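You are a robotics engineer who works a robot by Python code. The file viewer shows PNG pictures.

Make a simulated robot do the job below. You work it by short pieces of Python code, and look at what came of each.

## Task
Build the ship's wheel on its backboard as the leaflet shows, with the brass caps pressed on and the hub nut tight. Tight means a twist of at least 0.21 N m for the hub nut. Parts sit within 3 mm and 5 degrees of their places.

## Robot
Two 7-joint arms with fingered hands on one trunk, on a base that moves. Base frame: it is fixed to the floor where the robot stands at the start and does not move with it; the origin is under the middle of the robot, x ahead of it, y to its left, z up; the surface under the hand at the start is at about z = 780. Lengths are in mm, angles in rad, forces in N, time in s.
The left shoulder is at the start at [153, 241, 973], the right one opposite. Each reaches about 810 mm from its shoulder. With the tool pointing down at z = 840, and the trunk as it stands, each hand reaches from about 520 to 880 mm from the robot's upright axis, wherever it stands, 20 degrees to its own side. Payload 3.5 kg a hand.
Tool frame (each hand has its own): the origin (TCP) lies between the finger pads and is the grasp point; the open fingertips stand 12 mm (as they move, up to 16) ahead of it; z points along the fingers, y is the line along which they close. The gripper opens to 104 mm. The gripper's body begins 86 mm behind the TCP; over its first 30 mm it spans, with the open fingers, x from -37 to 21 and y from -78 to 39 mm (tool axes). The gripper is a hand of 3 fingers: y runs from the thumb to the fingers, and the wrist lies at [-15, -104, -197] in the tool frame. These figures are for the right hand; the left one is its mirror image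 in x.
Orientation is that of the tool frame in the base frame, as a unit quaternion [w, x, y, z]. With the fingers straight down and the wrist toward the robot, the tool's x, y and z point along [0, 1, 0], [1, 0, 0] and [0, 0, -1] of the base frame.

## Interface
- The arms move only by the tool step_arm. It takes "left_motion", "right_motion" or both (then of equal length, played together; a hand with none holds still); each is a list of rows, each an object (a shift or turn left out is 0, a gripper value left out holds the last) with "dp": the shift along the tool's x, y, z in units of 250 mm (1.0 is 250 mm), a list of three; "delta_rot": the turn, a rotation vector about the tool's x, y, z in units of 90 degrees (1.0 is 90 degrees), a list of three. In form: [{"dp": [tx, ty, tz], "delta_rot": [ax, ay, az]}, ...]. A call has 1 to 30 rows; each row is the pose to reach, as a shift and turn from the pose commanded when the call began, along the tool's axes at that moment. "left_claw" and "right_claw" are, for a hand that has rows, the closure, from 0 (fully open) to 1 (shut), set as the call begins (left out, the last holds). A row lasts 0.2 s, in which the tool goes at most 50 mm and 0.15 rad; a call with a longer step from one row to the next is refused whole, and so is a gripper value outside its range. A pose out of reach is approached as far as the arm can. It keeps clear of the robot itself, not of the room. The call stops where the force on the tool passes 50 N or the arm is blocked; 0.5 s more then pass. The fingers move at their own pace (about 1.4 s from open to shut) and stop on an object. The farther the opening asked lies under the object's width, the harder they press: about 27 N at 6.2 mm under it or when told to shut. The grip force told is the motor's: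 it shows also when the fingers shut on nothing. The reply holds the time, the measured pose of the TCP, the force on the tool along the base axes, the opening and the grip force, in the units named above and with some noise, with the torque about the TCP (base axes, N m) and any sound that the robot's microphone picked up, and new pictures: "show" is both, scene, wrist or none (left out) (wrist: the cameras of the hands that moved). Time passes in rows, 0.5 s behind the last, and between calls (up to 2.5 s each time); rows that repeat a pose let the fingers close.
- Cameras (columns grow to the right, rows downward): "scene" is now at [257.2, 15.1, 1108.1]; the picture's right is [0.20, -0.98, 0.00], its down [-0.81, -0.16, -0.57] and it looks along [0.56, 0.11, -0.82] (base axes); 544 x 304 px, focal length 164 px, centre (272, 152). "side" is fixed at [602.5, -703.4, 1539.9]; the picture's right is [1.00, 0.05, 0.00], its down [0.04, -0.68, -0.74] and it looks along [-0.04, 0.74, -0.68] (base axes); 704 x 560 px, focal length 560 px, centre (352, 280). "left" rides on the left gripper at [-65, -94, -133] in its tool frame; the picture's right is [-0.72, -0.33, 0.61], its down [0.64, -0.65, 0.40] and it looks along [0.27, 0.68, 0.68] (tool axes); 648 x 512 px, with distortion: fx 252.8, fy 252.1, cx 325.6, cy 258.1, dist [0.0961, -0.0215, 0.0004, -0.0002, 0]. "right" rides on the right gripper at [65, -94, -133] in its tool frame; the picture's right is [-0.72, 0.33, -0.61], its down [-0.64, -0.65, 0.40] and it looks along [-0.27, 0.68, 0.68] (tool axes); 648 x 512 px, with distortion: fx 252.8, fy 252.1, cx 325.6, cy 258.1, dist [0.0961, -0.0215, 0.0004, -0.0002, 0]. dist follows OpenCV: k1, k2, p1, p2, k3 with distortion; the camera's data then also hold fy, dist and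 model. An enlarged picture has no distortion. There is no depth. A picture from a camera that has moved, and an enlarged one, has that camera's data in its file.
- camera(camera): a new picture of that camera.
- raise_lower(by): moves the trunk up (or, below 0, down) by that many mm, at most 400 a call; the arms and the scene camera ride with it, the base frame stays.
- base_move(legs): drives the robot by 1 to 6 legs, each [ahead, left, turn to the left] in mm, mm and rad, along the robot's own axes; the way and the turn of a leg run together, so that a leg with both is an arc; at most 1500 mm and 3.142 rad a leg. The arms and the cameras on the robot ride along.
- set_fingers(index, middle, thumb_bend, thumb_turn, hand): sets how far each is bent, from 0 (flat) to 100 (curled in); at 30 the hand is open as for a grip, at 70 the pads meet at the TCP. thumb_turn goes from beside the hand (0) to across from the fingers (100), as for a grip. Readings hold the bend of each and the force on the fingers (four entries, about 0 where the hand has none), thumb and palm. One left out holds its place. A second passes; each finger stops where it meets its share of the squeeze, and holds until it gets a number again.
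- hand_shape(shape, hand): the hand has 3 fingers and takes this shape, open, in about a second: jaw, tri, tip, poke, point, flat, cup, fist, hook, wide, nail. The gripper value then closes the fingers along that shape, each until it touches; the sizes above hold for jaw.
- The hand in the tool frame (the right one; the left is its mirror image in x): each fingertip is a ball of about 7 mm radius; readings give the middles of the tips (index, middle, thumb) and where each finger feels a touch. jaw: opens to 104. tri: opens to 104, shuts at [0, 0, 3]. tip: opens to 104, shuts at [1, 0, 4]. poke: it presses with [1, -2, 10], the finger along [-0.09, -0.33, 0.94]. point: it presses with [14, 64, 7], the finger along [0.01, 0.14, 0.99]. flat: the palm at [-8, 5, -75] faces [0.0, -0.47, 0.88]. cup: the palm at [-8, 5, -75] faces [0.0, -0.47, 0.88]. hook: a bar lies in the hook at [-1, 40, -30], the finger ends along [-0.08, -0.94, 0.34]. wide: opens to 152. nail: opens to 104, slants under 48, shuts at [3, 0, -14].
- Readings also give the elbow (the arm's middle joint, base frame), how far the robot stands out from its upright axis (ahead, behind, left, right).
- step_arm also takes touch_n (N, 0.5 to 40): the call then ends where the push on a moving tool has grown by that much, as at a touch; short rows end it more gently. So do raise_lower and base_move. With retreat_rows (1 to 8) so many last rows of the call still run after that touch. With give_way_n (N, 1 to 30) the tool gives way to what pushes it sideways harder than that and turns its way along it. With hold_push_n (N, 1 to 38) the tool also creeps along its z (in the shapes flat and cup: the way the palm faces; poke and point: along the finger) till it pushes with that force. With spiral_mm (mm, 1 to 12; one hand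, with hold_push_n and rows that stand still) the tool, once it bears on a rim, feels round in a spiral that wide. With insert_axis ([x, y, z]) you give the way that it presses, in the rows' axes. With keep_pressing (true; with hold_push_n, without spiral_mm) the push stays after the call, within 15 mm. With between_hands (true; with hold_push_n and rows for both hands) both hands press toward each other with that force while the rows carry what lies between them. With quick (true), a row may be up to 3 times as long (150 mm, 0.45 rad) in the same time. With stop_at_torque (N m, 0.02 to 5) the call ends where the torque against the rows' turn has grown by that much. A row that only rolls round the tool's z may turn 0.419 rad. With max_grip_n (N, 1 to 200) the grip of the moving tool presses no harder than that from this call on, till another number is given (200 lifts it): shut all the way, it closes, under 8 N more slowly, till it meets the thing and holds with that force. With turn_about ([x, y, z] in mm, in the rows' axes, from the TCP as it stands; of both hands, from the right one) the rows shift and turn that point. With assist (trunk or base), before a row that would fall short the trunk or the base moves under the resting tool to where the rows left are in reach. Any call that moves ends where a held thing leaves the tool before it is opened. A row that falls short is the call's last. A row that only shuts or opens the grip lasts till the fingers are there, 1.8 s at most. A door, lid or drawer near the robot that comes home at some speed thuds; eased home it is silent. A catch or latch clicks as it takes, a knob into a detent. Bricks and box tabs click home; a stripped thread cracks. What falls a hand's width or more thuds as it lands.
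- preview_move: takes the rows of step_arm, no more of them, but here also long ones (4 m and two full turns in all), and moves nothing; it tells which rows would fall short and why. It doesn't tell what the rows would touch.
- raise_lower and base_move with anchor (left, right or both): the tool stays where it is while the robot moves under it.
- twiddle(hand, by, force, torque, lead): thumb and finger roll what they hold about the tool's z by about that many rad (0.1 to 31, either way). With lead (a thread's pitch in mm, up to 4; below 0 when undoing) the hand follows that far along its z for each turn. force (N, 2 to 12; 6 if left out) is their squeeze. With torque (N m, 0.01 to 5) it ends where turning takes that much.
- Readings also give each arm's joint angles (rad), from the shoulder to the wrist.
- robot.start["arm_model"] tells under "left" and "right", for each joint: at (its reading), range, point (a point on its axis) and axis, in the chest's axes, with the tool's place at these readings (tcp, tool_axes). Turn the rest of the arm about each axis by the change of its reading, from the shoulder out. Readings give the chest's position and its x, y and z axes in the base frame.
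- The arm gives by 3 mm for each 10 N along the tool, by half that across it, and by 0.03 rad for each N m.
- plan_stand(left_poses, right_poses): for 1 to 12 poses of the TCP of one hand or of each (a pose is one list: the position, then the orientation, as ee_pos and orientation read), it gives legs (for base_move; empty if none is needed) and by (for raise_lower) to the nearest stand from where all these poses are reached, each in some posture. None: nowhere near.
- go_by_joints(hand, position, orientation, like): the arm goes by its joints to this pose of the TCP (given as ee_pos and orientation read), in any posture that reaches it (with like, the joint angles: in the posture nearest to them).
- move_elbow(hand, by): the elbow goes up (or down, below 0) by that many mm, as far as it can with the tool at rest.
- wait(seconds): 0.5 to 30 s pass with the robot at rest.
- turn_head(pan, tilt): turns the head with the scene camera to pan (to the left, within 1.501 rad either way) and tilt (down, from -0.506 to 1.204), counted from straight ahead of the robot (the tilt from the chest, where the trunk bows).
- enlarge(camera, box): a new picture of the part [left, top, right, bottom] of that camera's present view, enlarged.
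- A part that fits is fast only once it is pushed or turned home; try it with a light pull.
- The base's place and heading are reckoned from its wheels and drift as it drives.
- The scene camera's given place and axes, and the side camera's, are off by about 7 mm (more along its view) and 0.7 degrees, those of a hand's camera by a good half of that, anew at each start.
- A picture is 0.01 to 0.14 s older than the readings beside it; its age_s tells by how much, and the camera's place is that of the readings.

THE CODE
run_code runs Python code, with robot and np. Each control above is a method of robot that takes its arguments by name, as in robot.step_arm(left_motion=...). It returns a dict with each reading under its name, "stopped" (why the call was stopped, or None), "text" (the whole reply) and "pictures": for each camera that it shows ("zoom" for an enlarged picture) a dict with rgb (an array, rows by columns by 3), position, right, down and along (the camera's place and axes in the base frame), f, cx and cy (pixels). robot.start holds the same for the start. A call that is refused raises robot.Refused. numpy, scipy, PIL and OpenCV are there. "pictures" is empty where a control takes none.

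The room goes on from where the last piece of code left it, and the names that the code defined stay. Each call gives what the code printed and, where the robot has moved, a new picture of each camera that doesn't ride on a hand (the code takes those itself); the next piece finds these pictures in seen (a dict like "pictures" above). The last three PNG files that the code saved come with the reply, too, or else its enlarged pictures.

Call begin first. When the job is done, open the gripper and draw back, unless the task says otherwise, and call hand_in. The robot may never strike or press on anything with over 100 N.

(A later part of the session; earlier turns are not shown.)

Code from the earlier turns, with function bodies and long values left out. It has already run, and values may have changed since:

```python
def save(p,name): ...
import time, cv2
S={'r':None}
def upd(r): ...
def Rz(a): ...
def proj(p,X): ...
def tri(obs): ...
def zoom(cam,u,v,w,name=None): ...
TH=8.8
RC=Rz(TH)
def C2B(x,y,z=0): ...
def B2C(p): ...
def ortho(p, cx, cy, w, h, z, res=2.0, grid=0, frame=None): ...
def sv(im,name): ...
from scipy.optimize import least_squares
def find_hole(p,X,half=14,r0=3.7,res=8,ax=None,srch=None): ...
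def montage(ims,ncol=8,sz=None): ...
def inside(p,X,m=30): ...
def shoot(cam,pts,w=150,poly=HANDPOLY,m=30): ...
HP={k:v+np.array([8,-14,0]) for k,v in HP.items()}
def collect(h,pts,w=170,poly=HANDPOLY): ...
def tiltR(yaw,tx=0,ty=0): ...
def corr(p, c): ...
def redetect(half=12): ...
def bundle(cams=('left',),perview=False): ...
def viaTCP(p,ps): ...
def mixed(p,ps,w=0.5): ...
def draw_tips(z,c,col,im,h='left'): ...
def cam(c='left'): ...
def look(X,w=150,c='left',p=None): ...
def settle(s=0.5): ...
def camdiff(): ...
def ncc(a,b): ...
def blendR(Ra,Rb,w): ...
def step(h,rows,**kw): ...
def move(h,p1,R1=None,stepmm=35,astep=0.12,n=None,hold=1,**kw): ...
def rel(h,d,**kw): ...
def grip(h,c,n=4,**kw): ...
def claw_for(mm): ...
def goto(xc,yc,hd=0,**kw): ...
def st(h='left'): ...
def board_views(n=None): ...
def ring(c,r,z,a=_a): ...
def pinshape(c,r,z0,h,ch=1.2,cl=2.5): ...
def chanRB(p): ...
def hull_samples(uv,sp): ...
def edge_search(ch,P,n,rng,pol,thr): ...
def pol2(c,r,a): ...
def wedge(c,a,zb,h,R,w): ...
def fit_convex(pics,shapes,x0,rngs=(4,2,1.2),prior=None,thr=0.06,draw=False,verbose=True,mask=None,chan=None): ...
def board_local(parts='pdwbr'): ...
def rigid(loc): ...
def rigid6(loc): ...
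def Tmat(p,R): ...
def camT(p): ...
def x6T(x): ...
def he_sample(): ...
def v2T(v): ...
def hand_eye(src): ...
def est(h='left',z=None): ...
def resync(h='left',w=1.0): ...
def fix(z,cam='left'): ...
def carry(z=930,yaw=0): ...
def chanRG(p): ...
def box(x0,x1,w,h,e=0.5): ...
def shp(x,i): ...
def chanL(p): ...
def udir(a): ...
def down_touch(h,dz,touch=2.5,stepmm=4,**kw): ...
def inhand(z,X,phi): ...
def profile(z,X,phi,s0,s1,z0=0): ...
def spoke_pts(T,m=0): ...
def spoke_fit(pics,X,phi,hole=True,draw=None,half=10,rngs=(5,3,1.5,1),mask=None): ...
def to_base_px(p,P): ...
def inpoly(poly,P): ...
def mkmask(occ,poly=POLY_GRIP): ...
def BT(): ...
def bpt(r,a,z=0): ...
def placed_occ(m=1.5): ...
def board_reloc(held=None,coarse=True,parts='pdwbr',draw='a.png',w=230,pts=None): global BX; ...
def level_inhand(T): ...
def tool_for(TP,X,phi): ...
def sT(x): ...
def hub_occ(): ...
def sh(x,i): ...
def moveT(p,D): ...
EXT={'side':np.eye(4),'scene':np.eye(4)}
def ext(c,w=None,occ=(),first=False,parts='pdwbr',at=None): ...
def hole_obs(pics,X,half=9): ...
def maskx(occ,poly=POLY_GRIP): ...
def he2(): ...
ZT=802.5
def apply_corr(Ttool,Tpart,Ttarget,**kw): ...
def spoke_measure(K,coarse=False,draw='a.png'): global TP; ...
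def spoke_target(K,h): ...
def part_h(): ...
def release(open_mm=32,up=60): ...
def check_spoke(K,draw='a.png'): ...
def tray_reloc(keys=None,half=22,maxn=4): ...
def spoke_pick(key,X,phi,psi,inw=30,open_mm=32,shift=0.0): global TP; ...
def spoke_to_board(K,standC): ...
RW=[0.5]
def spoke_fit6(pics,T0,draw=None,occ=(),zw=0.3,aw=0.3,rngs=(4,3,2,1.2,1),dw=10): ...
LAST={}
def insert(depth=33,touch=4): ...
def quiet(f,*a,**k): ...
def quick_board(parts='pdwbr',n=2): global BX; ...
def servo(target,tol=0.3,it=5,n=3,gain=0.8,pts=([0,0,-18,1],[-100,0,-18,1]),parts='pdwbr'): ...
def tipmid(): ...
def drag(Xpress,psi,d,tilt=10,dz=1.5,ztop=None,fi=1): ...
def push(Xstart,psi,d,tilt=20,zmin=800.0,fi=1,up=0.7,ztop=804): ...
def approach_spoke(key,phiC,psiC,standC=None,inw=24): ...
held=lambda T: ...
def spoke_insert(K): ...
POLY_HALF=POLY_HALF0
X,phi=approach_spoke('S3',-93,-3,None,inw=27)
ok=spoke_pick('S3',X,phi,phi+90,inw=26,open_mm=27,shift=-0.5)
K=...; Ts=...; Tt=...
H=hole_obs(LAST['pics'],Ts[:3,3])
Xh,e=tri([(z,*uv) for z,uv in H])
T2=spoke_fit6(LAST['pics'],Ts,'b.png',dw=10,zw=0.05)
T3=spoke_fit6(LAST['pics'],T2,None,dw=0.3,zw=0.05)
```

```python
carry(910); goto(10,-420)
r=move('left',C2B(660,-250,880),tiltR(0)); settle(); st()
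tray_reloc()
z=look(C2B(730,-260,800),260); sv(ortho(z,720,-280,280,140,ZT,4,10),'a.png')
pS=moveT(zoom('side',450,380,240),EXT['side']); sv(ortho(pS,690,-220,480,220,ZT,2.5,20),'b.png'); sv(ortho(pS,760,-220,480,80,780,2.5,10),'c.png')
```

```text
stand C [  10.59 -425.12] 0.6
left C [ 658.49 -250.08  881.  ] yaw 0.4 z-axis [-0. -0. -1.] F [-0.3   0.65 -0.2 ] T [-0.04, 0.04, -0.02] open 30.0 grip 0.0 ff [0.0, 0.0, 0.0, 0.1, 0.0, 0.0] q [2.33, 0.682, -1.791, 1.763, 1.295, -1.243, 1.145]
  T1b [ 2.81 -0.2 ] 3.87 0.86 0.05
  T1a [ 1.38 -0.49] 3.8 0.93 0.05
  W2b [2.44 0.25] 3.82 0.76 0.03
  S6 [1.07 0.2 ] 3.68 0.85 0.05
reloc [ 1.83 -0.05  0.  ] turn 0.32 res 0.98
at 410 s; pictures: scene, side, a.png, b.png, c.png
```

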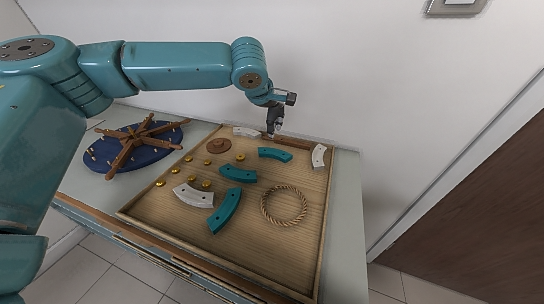

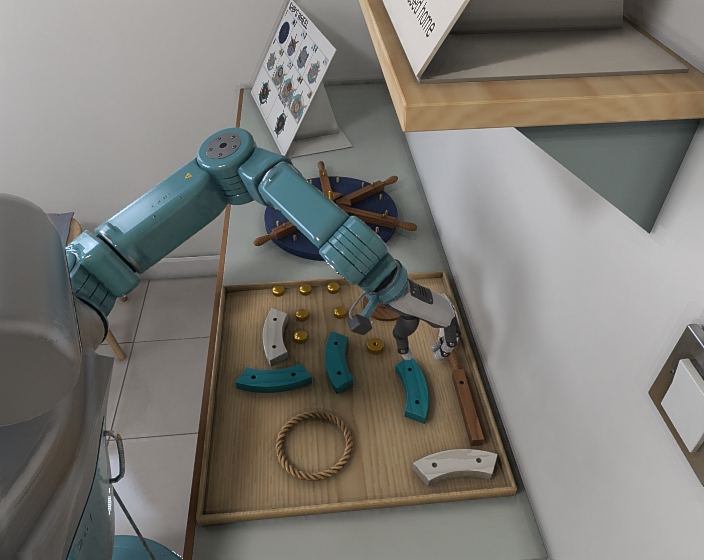

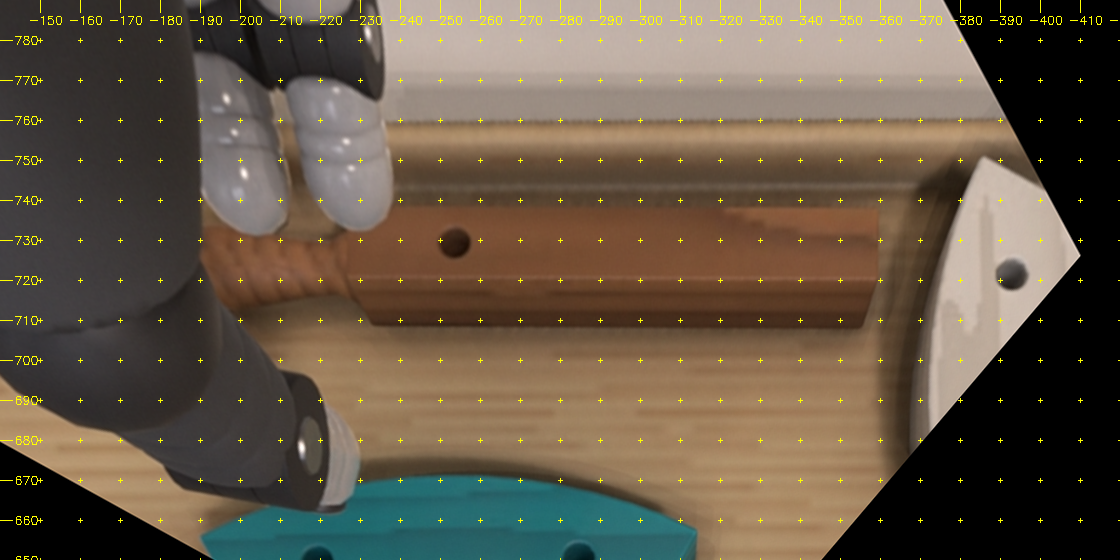

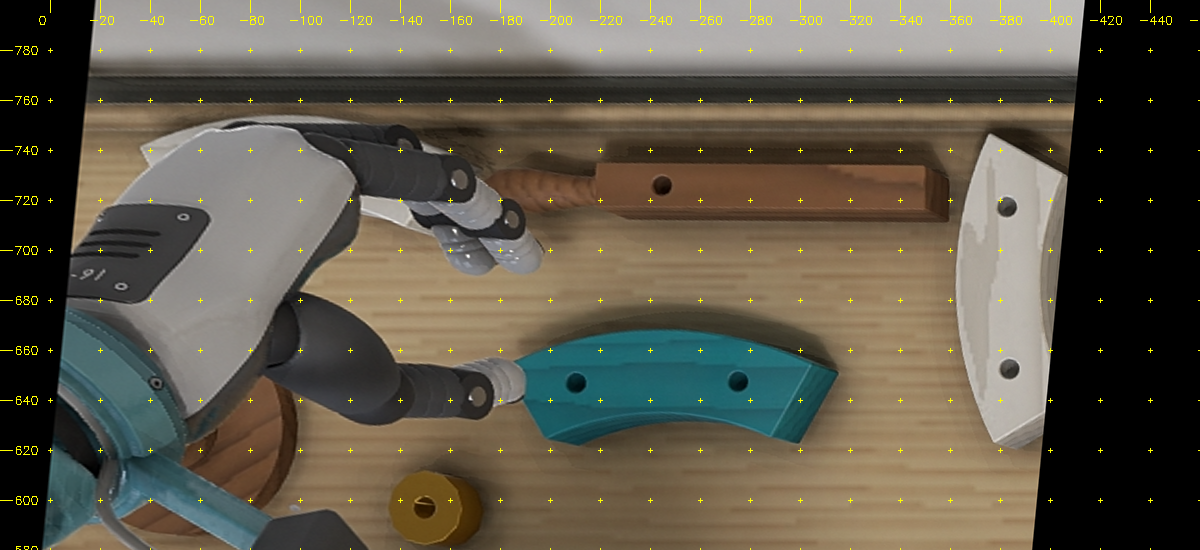

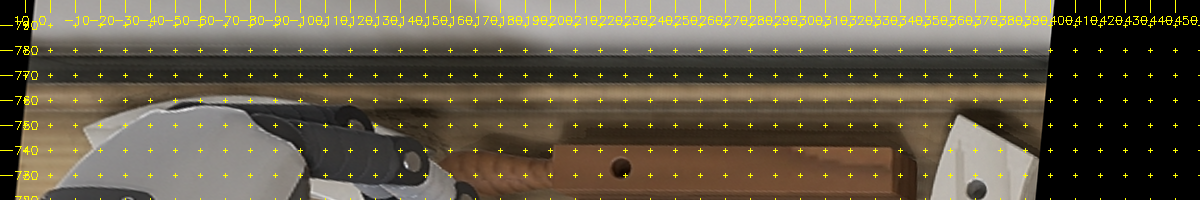

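```python
z=look(HP['S6']+RC@[0,-20,0],250); X,phi=spoke_fit([z],HP['S6'],TH+90,mask=mkmask([],POLY_HALF)); HP['S6']=X
r=move('left',C2B(620,-280,880),tiltR(0))
upd(robot.hand_shape(shape='flat',hand='left')); upd(robot.set_fingers(index=28,middle=28,hand='left')); settle()
print(S['r']['left_fingertips'],S['r']['left_bend'])
save(zoom('side',420,350,160),'a.png'); save(cam(),'b.png')
```

```text
fit n 193 median |e| 0.02 inl 0.99
spoke [ 729.81 -254.03  802.5 ] phi 89.71 w 18.74 hole-outline [-0.55  0.29]
[[-6.9, 66.9, -1.2], [11.0, 68.0, 4.1], [-40.5, 55.3, -46.1]] [24.0, 25.0, 32.0, 12.0]
at 414 s; pictures: scene, side, a.png, b.png
```

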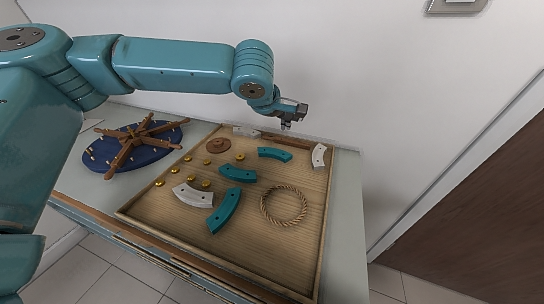

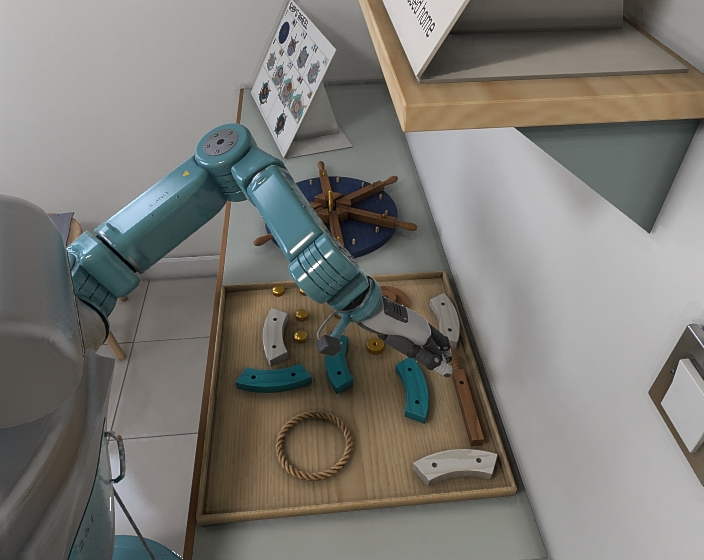

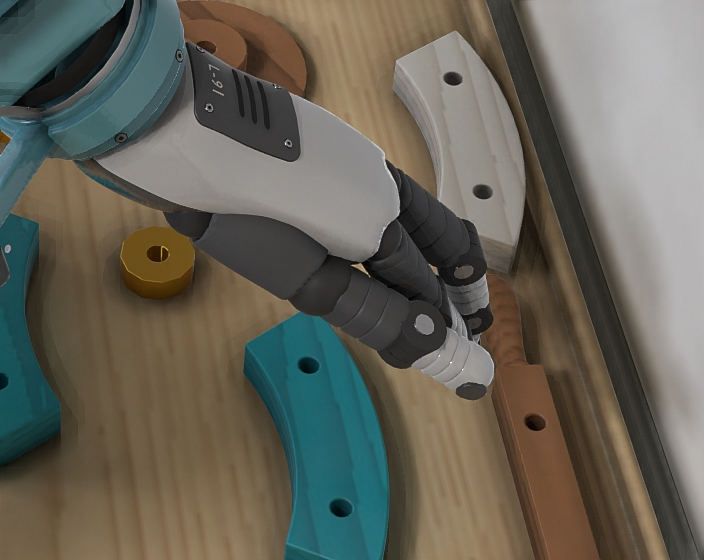

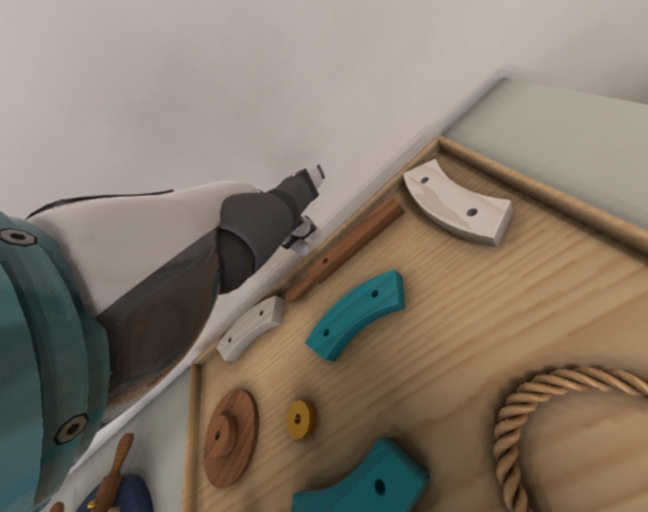

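```python
push(X-21*udir(phi)-udir(phi+90)*16.3,TH,RC@[-20,0,0],zmin=799,tilt=0,up=0.4)
r=move('left',C2B(620,-200,880),tiltR(0)); settle()
z=look(C2B(720,-200,800),300); sv(ortho(z,710,-200,360,140,ZT,3.5,10),'a.png')
```

```text
STOPPED: stopped in row 7 (left hand): the force on the tool changed by as much as was asked; the commanded pose now lies on the row's line, as far along as the tool got
 down: tip [ 740.54 -274.34  806.36] None [0.0, 0.1, 0.0, 0.0, 0.0, 0.1]
 pushed: tip [ 719.9  -273.48  807.25] None [0.0, 0.2, 0.0, 0.0, 0.0, 0.0] [ 0.24  0.27 -0.3 ]
at 425 s; pictures: scene, side, a.png
```

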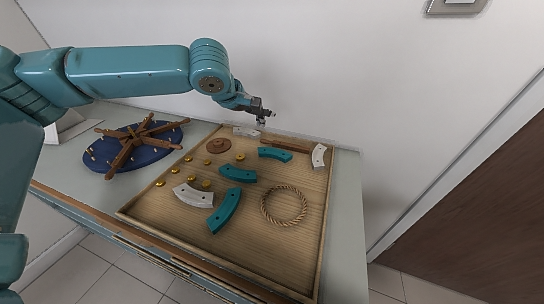

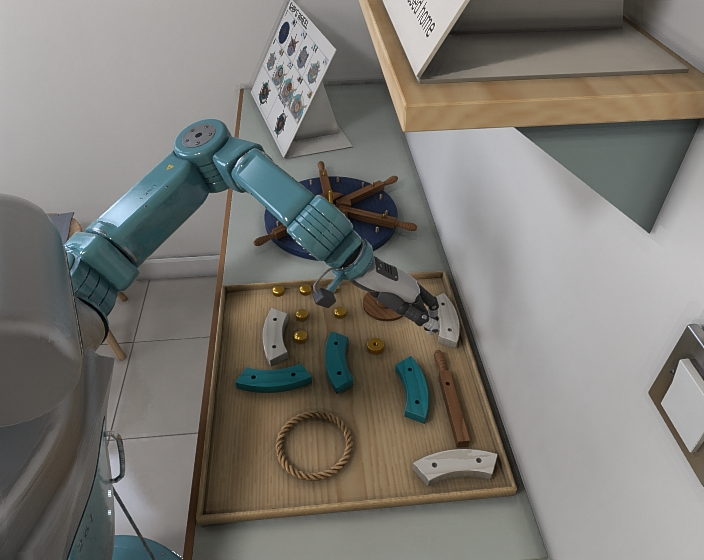

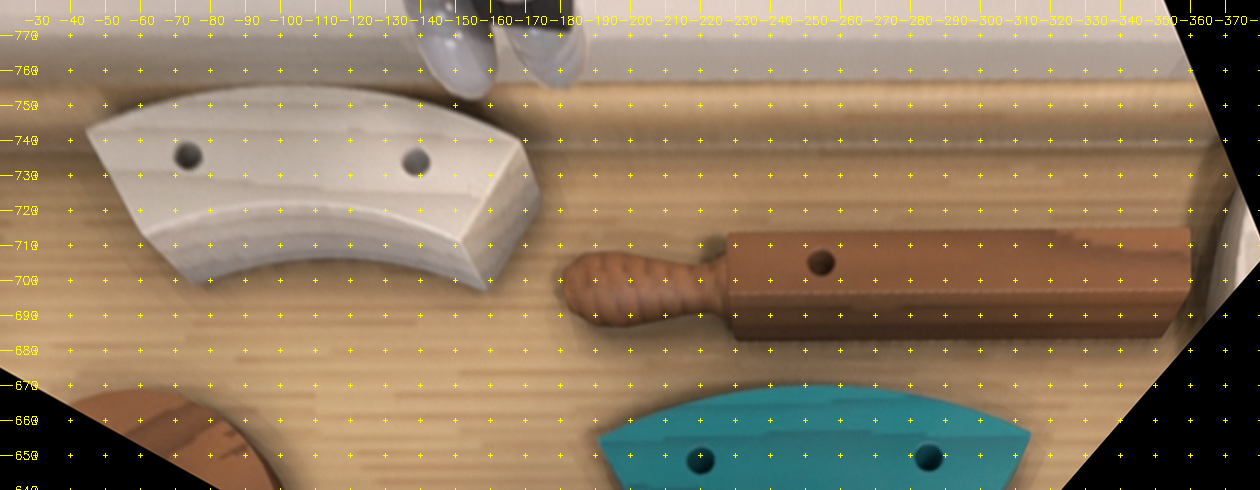

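```python
HP['S6']=C2B(705,-254.5,ZT)
upd(robot.hand_shape(shape='point',hand='left')); settle(1.5); print(S['r']['left_fingertips'],S['r']['left_bend'])
push(C2B(751,-164),TH,RC@[-24,0,0],zmin=799,tilt=0,up=0.4,fi=0)
r=move('left',C2B(620,-140,880),tiltR(0)); settle()
z=look(C2B(720,-120,800),300); sv(ortho(z,710,-140,300,140,ZT,3.5,10),'a.png')
```

```text
[[-13.7, 61.6, 0.7], [10.1, -7.0, -58.6], [-17.5, 30.4, -26.9]] [29.0, 100.0, 100.0, 87.0]
STOPPED: stopped in row 8 (left hand): the force on the tool changed by as much as was asked; the commanded pose now lies on the row's line, as far along as the tool got
 down: tip [ 751.78 -164.41  805.29] [[-16.6, 68.7, 5.4], None, None] [0.7, 0.1, 0.0, 0.0, 0.0, 0.0]
 pushed: tip [ 726.09 -164.36  805.85] None [0.1, 0.0, 0.0, 0.0, 0.1, 0.0] [-0.15 -0.99 -0.5 ]
at 439 s; pictures: scene, side, a.png
```

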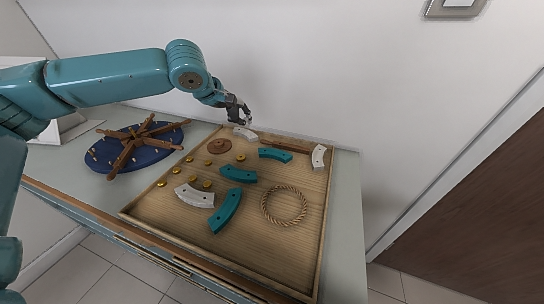

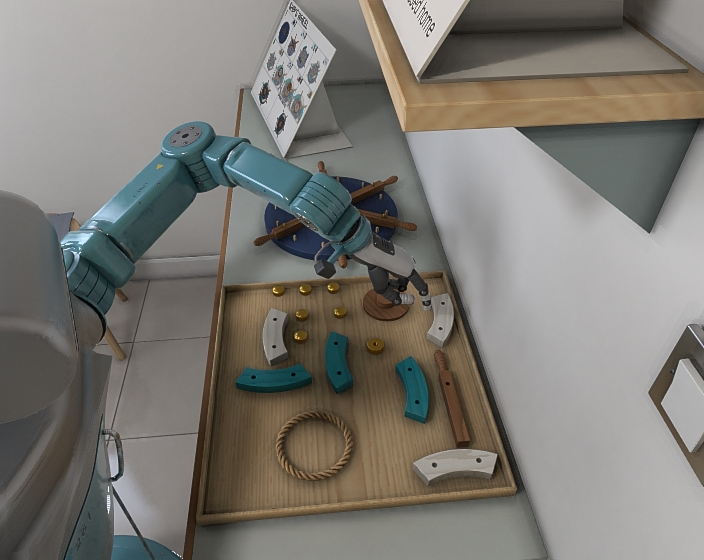

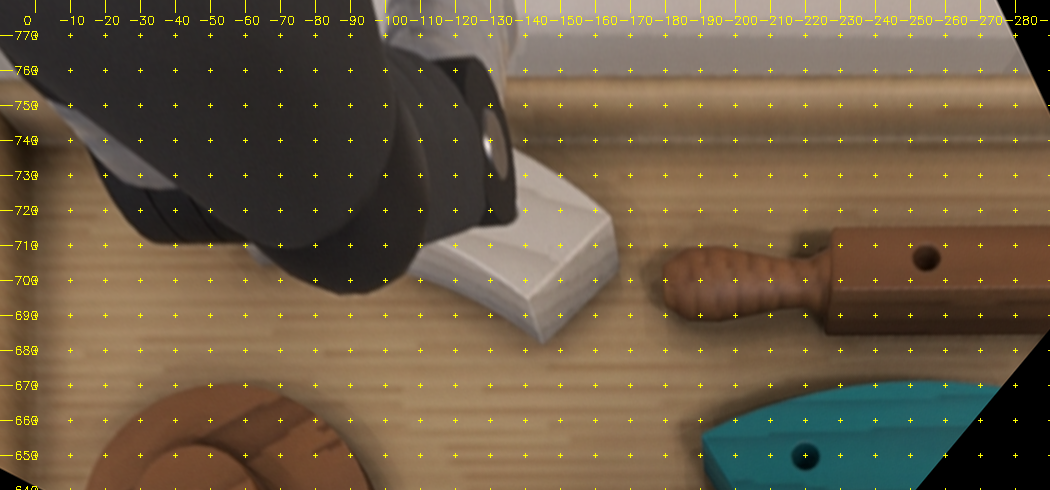

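```python
r=move('left',C2B(620,-40,900),tiltR(0)); settle()
z=look(C2B(720,-110,800),300); sv(ortho(z,710,-110,240,140,ZT,4,10),'a.png')
```

```text
at 440 s; pictures: scene, side, a.png
```

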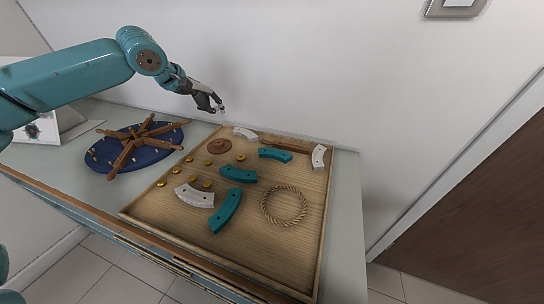

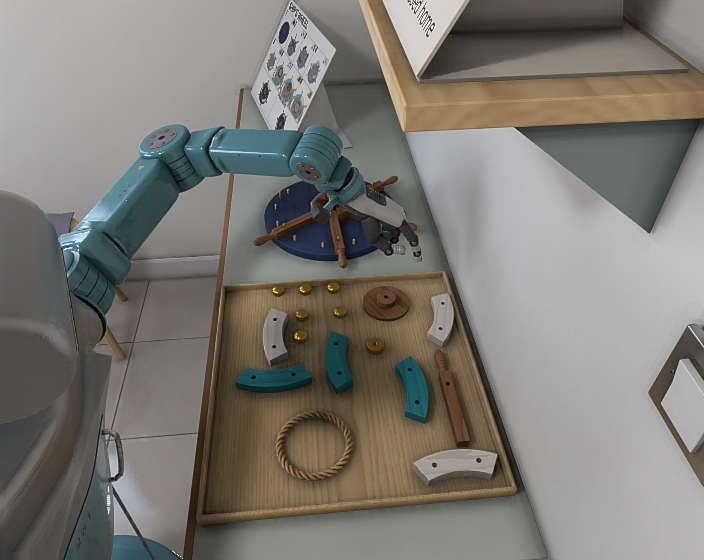

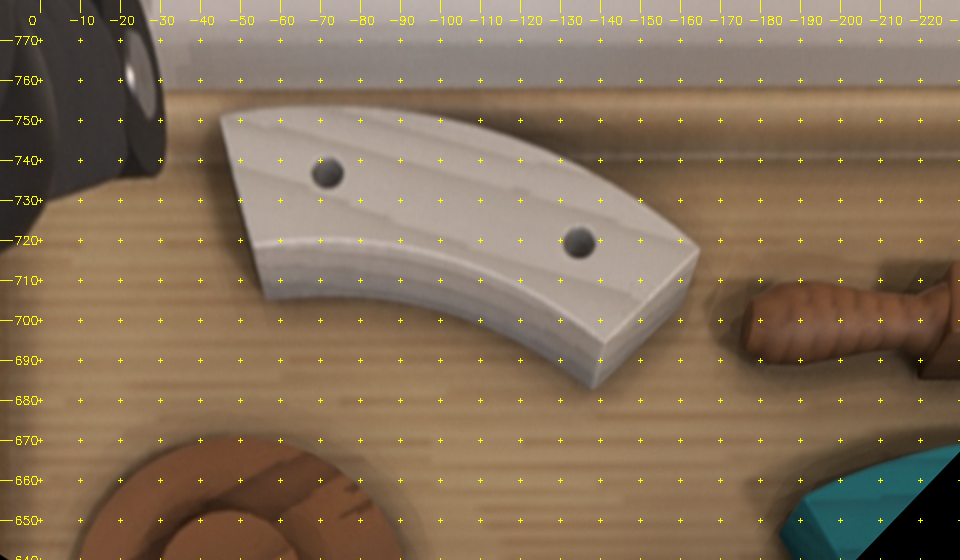

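```python
push(C2B(756.5,-107),TH,RC@[-13,-1,0],zmin=799,tilt=0,up=0.3,fi=0)
r=move('left',C2B(620,-40,900),tiltR(0)); settle()
z=look(C2B(720,-110,800),300); sv(ortho(z,710,-110,240,140,ZT,4,10),'a.png')
```

```text
STOPPED: stopped in row 8 (left hand): the force on the tool changed by as much as was asked; the commanded pose now lies on the row's line, as far along as the tool got
 down: tip [ 756.84 -108.04  806.4 ] [[-12.9, 61.7, 6.6], None, None] [1.1, 0.0, 0.0, 0.0, 0.0, 0.1]
 pushed: tip [ 745.82 -108.54  805.3 ] None [0.1, 0.1, 0.0, 0.0, 0.1, 0.0] [ 0.36  0.35 -0.7 ]
at 451 s; pictures: scene, side, a.png
```

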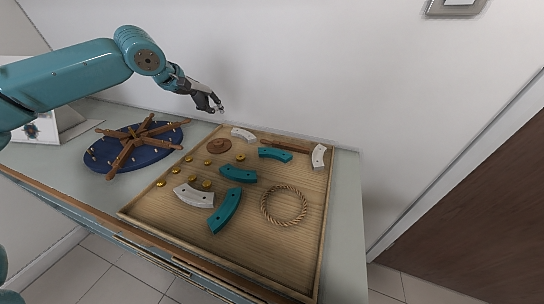

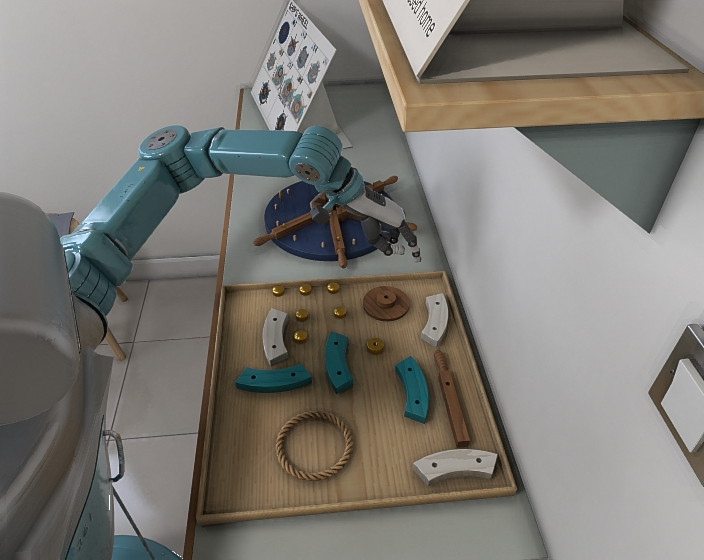

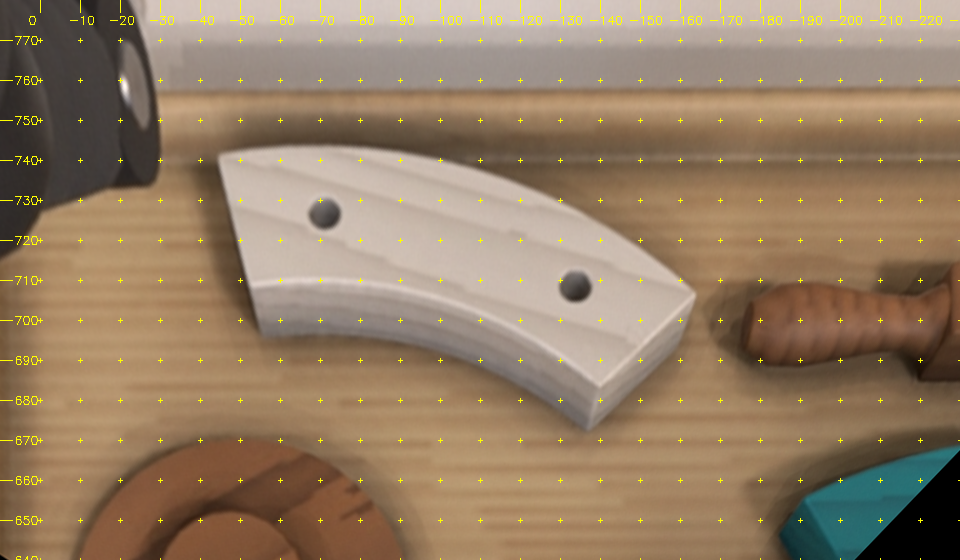

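```python
push(C2B(747,-99),TH,RC@[-14,0,0],zmin=799,tilt=0,up=0.3,fi=0)
r=move('left',C2B(620,-40,900),tiltR(0)); settle()
z=look(C2B(720,-110,800),300); sv(ortho(z,710,-110,240,140,ZT,4,10),'b.png')
HP['W1a']=find_hole(z,C2B(713,-71,ZT),half=14)['X']; HP['W1b']=find_hole(z,C2B(697,-134,ZT),half=14)['X']; print(B2C(HP['W1a']),B2C(HP['W1b']))
r=move('left',C2B(620,-250,890),tiltR(0))
upd(robot.hand_shape(shape='jaw',hand='left')); grip('left',claw_for(27),n=6)
X,phi=approach_spoke('S6',90,0,None,inw=24)
```

```text
down: tip [746.35 -99.07 798.9 ] None [0.1, 0.0, 0.1, 0.0, 0.0, 0.0]
 pushed: tip [ 731.79 -100.25  799.5 ] None [0.0, 0.0, 0.0, 0.0, 0.0, 0.1] [-0.07  0.21 -1.  ]
[709.25 -70.67 802.5 ] [ 697.49 -134.77  802.5 ]
left C [ 705.62 -277.72  872.  ] yaw -0.2 z-axis [-0.  0. -1.] F [-0.25  0.34  0.2 ] T [-0.03, 0.03, 0.0] open 27.6 grip 0.1 ff [0.0, 0.1, 0.0, 0.0, 0.0, 0.0] q [2.231, 0.525, -1.756, 1.511, 1.281, -1.201, 1.056]
  T1b [0.58 0.69] 3.87 1.0 0.05
  W2b [-0.37  1.26] 3.85 0.76 0.03
  T1a [-0.52  0.12] 3.8 0.92 0.05
  W2a [-0.65  1.33] 3.8 0.77 0.05
reloc [-0.33  0.94  0.  ] turn 0.0 res 0.94
fit n 174 median |e| 0.08 inl 0.99
spoke [ 705.98 -253.51  802.5 ] phi 90.49 w 18.5 hole-outline [-0.47  0.07]
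at 468 s; pictures: scene, side, b.png, a.png
```

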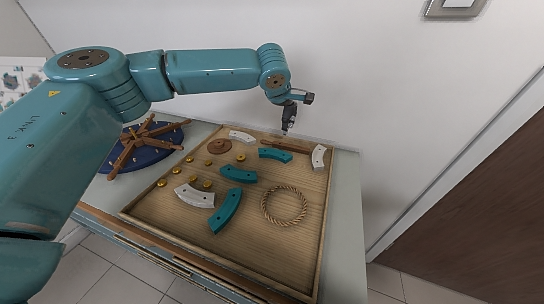

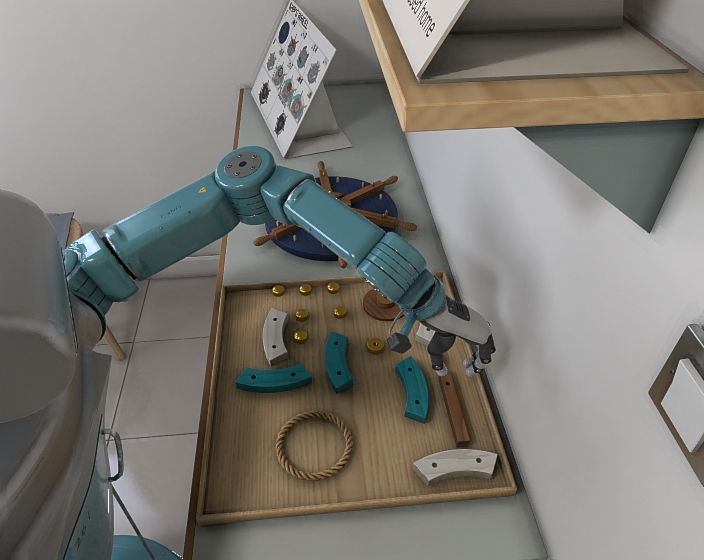

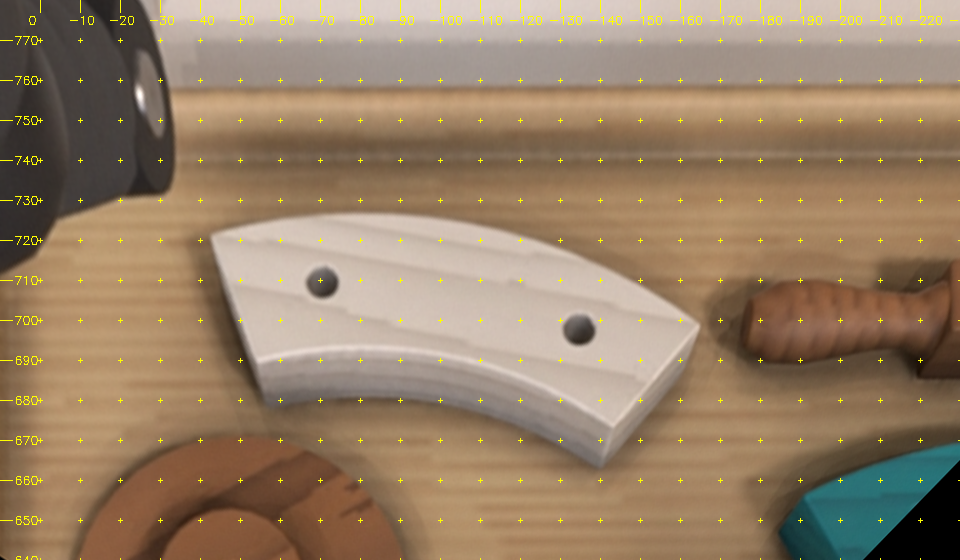

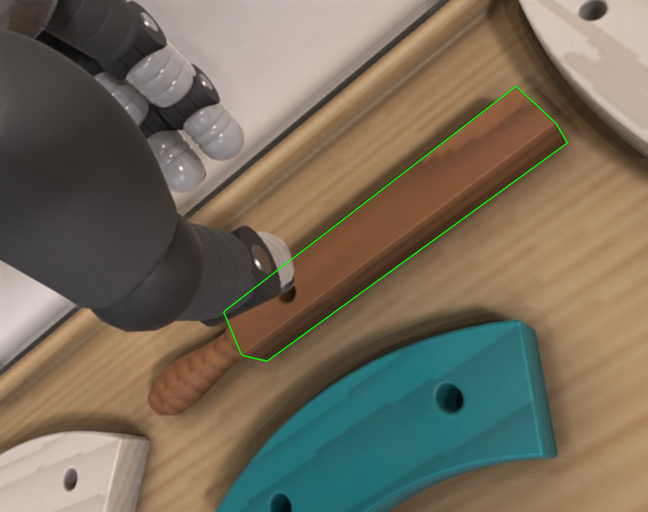

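```python
ok=spoke_pick('S6',X,phi,phi-90,inw=24,open_mm=27,shift=-0.8)
if ok:
    K=120
    Tt,Ts=spoke_to_board(K,(-110,30))
```

```text
left C [ 705.23 -276.95  799.1 ] yaw 0.6 z-axis [-0.  0. -1.] F [-0.23 -0.17  0.5 ] T [0.0, -0.03, 0.01] open 27.6 grip 0.1 ff [0.0, 0.0, 0.0, 0.0, 0.1, 0.1] q [2.1, 0.529, -1.794, 1.541, 1.133, -1.122, 1.161]
left C [ 705.22 -277.05  799.2 ] yaw 0.6 z-axis [-0.  0. -1.] F [ 0.57  0.42 -0.5 ] T [-0.02, -0.01, 0.01] open 15.4 grip 16.0 ff [10.0, 4.5, 0.1, 0.0, 14.4, 0.0] q [2.1, 0.529, -1.794, 1.541, 1.133, -1.122, 1.161]
[[-5.8, 13.2, 3.8], [10.9, 13.8, 3.1], [-1.0, -14.1, 1.7]] [[-5.1, 8.8, 3.5], [11.3, 9.3, 2.3], [-0.9, -9.1, 2.9]]
TP [23.71 -1.5  -5.  ] 1.0
left C [ 705.86 -276.84  884.1 ] yaw 0.6 z-axis [-0.  0. -1.] F [-0.18  0.13  0.6 ] T [0.02, -0.02, -0.05] open 15.4 grip 16.0 ff [9.8, 4.6, 0.1, 0.1, 14.3, 0.0] q [2.231, 0.518, -1.719, 1.491, 1.283, -1.237, 1.044]
stand C [-113.74   34.61] 0.48
OFF by [-1.96 -3.39 -0.91] 0.4 deg
1.955, 1.203]
right_elbow: [104.5, -499.2, 996.4]
left joints allow a turn about the tool's z of: [4.538, -1.396]
trunk travel left (down, up): [-93.0, 661.0]
robot x, y, heading: [-117.9, 17.2, 0.162]
stands out: [612.0, 240.0, 470.0, 609.0]
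chest position: [5.9, 34.6, 999.4]
chest axes: [[0.9246, 0.1547, -0.3481], [-0.1651, 0.9863, -0.0001], [0.3433, 0.0576, 0.9375]]
head pan, tilt: [0.353, 0.7]
left C [454.87 293.57 890.8 ] yaw 63.7 z-axis [-0.  0. -1.] F [ 0.05  0.3  -1.1 ] T [-0.01, -0.02, -0.02] open 15.5 grip 16.0 ff [9.8, 4.4, 0.1, 0.0, 14.1, 0.1] q [2.574, 0.63, -2.073, 1.887, 1.51, -1.726, 2.187]
elbow C [ 236.29  434.06 1135.1 ]
 coarse shift [-4.89 -3.33 -0.87] 0.44
fit n 612 median |e| 0.10 inl 0.99
 board [541.85 247.95 798.77] a 34.08 change [0.04 0.13 0.73] 0.01
fit n 558 median |e| 0.10 inl 0.99
 board [540.96 248.45 799.77] a 34.07 change [-0.89  0.5   0.99] -0.01
fit n 581 median |e| 0.12 inl 0.87
  side corr [-5.75 -2.62  0.78] 0.43 [-0.03  0.  ]
fit n 408 median |e| 0.35 inl 0.81
  scene corr [ 0.22 -0.74  0.97] 0.08 [-0.01 -0.07]
fit n 534 median |e| 0.07 inl 0.95
 spoke [429.73 303.32 854.99] phi 153.83 pitch,roll [0.49 1.27] dims [-104.1    27.09   18.33   18.51] hole res [array([-0.38, -0.04])] shift [1.57 0.28 0.97] -0.31
 hole bottom (radial,lateral,height) [-1.13 -0.3  37.23] inner end [-105.12    0.13   38.12] TP [22.41 -0.57 -5.97]
at 484 s; pictures: scene, side, a.png
```

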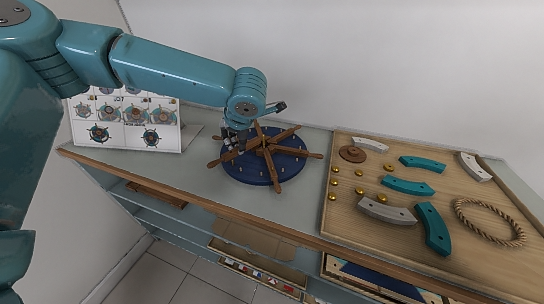

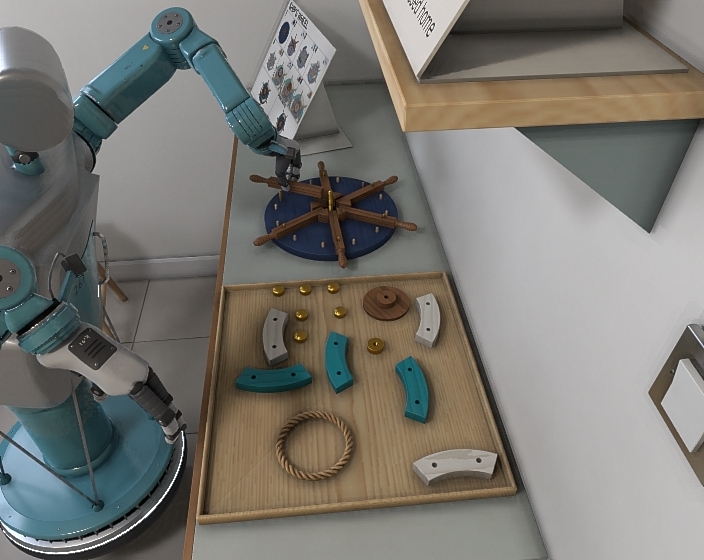

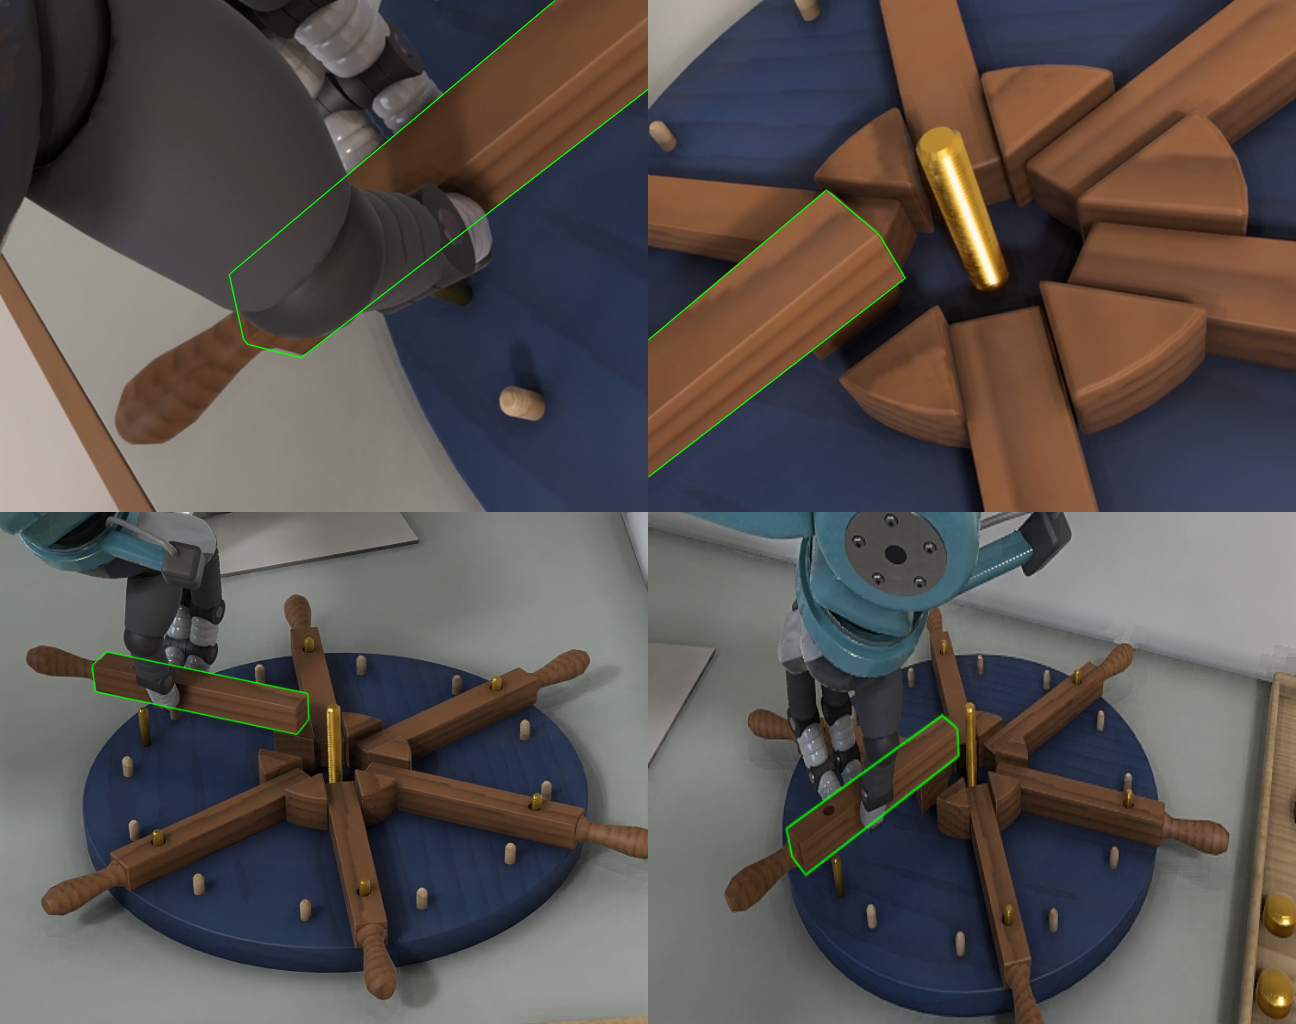

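```python
print(spoke_insert(K))
```

```text
err [-1.13 -0.3   8.7  -1.13  0.14  9.56]
  err [-0.14  0.01  1.94 -0.14 -0.38  2.2 ]
  err [ 0.31 -0.66 -0.61  0.31 -0.62 -0.75]
  err [ 0.39 -0.61  0.89  0.4   0.75  0.89]
  err [ 0.03 -0.36  0.56  0.03  0.14  0.67]
fit n 509 median |e| 0.09 inl 0.99
 board [541.47 248.35 799.41] a 34.03 change [ 0.21  0.54 -0.33] 0.03
fit n 540 median |e| 0.12 inl 0.88
  side corr [-0.12  0.1  -0.54] 0.02 [ 0. -0.]
fit n 366 median |e| 0.41 inl 0.90
  scene corr [-0.11  0.16 -0.59] 0.02 [-0.01 -0.01]
fit n 477 median |e| 0.05 inl 0.95
 spoke [429.34 303.16 839.6 ] phi 153.59 pitch,roll [ 0.06 -0.76] dims [-104.11   27.09   18.34   18.52] hole res [array([-0.28, -0.06])] shift [ 0.08 -0.03 -0.04] -0.17
 hole bottom (radial,lateral,height) [-0.21 -0.41 22.19] inner end [-104.21    0.39   22.3 ] TP [22.43 -1.1  -5.94]
STOPPED: stopped in row 13 (left hand): the force on the tool changed by as much as was asked; the commanded pose now lies on the row's line, as far along as the tool got
left C [450.63 294.93 810.8 ] yaw 64.9 z-axis [-0.01  0.   -1.  ] F [-0.08  0.11  1.1 ] T [0.01, -0.03, -0.01] open 15.1 grip 16.7 ff [9.9, 4.2, 0.1, 0.0, 14.0, 0.0] q [2.457, 0.607, -2.183, 1.953, 1.412, -1.611, 2.353]
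bottom above board -0.37540599518786166
True
at 500 s; pictures: scene, side, a.png
```

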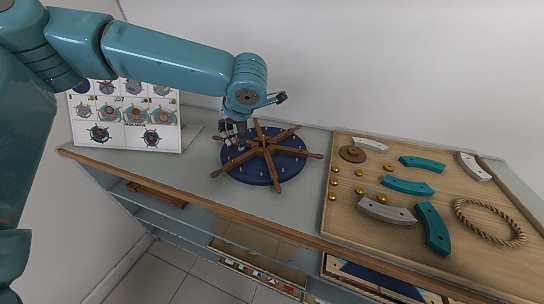

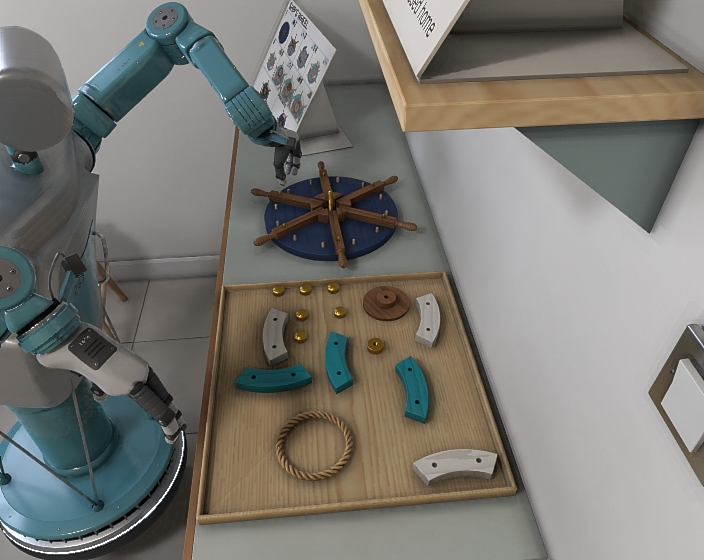

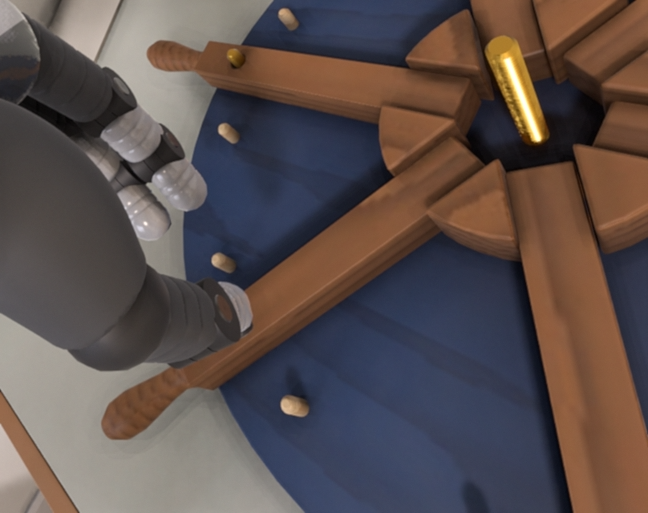

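```python
SG=np.array([108.5,141.5,10.0,18.0])  # inner radius, outer radius, end offset, height
def seg_outline(g=None,n=24):
    ri,ro,off,h=SG if g is None else g
    ao=30-np.degrees(np.arcsin(off/ro)); ai=30-np.degrees(np.arcsin(off/ri)); P=[];N=[]
    for a in np.linspace(-ao+1.5,ao-1.5,2*n): P.append(ro*udir(a));N.append(udir(a))
    for a in np.linspace(-ai+1.5,ai-1.5,2*n): P.append(ri*udir(a));N.append(-udir(a))
    for s in(-1,1):
        for t in np.linspace(0.1,0.9,n//2+2): P.append(ri*udir(s*ai)*(1-t)+ro*udir(s*ao)*t);N.append(udir(s*120))
    return np.array(P)-[125,0,0],np.array(N)
SEGH=np.array([125*udir(15)-[125,0,0],125*udir(-15)-[125,0,0]])
def seg_pts(T,m=0):
    P,N=seg_outline(); P=P+N*m; Q=np.vstack([P+[0,0,m],P-[0,0,18+m]]); return Q@T[:3,:3].T+T[:3,3]
def chan3(p):
    if '_c3' not in p: p['_c3']=cv2.GaussianBlur(np.sqrt(p['rgb'].astype(np.float32)/255)*3,(0,0),1.0)
    return p['_c3']
def seg_fit6(pics,T0,draw=None,occ=(),rngs=(2.5,1.5,1.0),dw=10,aw=0.05,zw=0.05,verbose=True,hhalf=10):
    X=T0[:3,3]; phi=np.degrees(np.arctan2(T0[1,0],T0[0,0])); x=np.r_[X[:2],phi,X[2],0,0,SG]; x0=x.copy()
    H=[(j,z,uv) for j in(0,1) for z,uv in hole_obs(pics,(T0@[*SEGH[j],1])[:3],hhalf)]
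    LAST['pics']=pics
    def hres(y):
        T=sT(y);o=[]
        for j,z,uv in H:
            Xh=(T@[*(SEGH[j]+[0,0,-0.5]),1])[:3]; o+=list((proj(z,Xh)[0]-uv)/z['f']*((Xh-z['position'])@z['along']))
        return np.array(o)
    def pr(y): return np.r_[np.tile(hres(y),12),(y[3]-x0[3])*zw,[y[4]*aw]*10,[y[5]*aw]*10,np.tile((y[6:]-SG)*dw/5,25),(y[:3]-x0[:3])*0.01]
    x=least_squares(lambda y:np.r_[pr(y),y[4]*0.3,y[5]*1.0,(y[3]-x0[3])*0.3],x,loss='soft_l1',f_scale=0.3).x
    msk=maskx(list(occ))
    def edges(y,z,top=None):
        T=sT(y);P,N=seg_outline(y[6:]);Pw=P@T[:3,:3].T+T[:3,3];Nw=N@T[:3,:3].T
        if top is None: top=((z['position']-Pw)*Nw).sum(1)<0
        e=0.3; Q=Pw-Nw*e+np.where(top,-e,-y[9]+e)[:,None]*T[:3,2]
        return Q,np.cross(T[:3,2],Nw),top,Nw
    for rng in rngs:
        obs=[]
        for z in pics:
            Q,Tn_,top,Nw=edges(x,z); uv=proj(z,Q); t=proj(z,Q+Tn_*0.5)-uv; t/=np.linalg.norm(t,axis=1)[:,None]; n=np.stack([t[:,1],-t[:,0]],1)
            dep=(Q-z['position'])@z['along']; sc=z['f']/dep.mean(); v=(z['position']-Q); v/=np.linalg.norm(v,axis=1)[:,None]
            E,ok=edge_search(chan3(z),uv,n,max(2,rng*sc),1,0.06); ok&=msk(z,uv,0)&(np.abs((v*Nw).sum(1))>0.08)
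            obs.append((z,top,ok,E,n,sc))
        def f(y): return np.concatenate([(((E-proj(z,edges(y,z,top)[0]))*n).sum(1)/sc)[ok] for z,top,ok,E,n,sc in obs]+[pr(y)])
        s=least_squares(f,x,loss='cauchy',f_scale=0.25,max_nfev=15); x=s.x
    ne=sum(o[2].sum() for o in obs); e=s.fun[:ne]
    if verbose: print(' seg',B2C([x[0],x[1],x[3]]),'dir',round(x[2]-TH,2),'tilts',x[4:6],'dims',x[6:],'edges',ne,round(float(np.mean(np.abs(e)<0.5)),2),'holes',[j for j,_,_ in H],hres(x),'shift',B2C([*(x-x0)[:2],(x-x0)[3]]),round(x[2]-x0[2],2))
    if draw:
        ims=[]
        for z,top,ok,E,n,sc in obs:
            im=z['rgb'].copy()
            for (u,v),o in zip(proj(z,edges(x,z,top)[0]),ok):
                if abs(u)<3000 and abs(v)<3000: cv2.circle(im,(int(u),int(v)),1,(0,255,0) if o else (255,0,0),-1)
            for j in(0,1):
                u,v=proj(z,(sT(x)@[*SEGH[j],1])[:3])[0]; cv2.drawMarker(im,(int(u),int(v)),(255,255,0),0,8,1)
            ims.append(cv2.resize(im,(648,512)))
        sv(montage(ims,2),draw)
    return sT(x)
def seg_guess(key,outC):
    a,b=HP[key+'a'],HP[key+'b']; d=(a-b)/np.linalg.norm(a-b); o=np.array([d[1],-d[0],0])
    if o@udir(TH+outC)<0: o=-o
    return Tmat((a+b)/2+o*4.26,Rz(np.degrees(np.arctan2(o[1],o[0]))))
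def approach_seg(key,outC,psiC,standC=None):
    if standC: carry(910); goto(*standC)
    T=seg_guess(key,outC); move('left',T[:3,3]+[0,0,72],tiltR(psiC)); settle(); st()
    tray_reloc(); T=seg_guess(key,outC)
    z=look(T[:3,3],230)
    return seg_fit6([z],T,'a.png',aw=3,zw=1)
grip('left',claw_for(43),n=4)
Tg=approach_seg('T2',180,0,(-40,-350))
Tg2=seg_fit6(LAST['pics'],Tg,None,aw=3,zw=0.05,dw=0.05)
```

```text
stand C [ -37.94 -363.37] 0.6
left C [ 525.09 -180.35  874.4 ] yaw 0.1 z-axis [-0. -0. -1.] F [ 0.71 -0.01 -0.2 ] T [0.0, -0.02, -0.01] open 42.6 grip 0.0 ff [0.0, 0.1, 0.0, 0.0, 0.0, 0.1] q [2.452, 0.826, -1.888, 2.133, 1.276, -1.271, 1.356]
  T3a [-0.61 -2.61] 3.8 1.13 0.03
  T2b [-0.71 -2.48] 3.85 0.81 0.05
  T1a [-1.25 -2.15] 3.77 0.74 0.1
  T1b [ 0.02 -1.95] 3.77 0.82 0.06
reloc [-0.62 -2.3   0.  ] turn 0.21 res 0.55
 seg [ 522.18 -185.5   808.71] dir -179.8 tilts [ 0. -0.] dims [108.48 141.51  10.01  18.  ] edges 95 1.0 holes [0] [-0.19  0.07] shift [-2.68 -0.76  6.21] -0.27
 seg [ 521.88 -185.72  809.07] dir -179.69 tilts [-0. -0.] dims [108.32 141.07  10.36  18.79] edges 95 1.0 holes [0] [-0.    0.01] shift [-0.31 -0.22  0.35] 0.11
at 508 s; pictures: scene, side, a.png
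```

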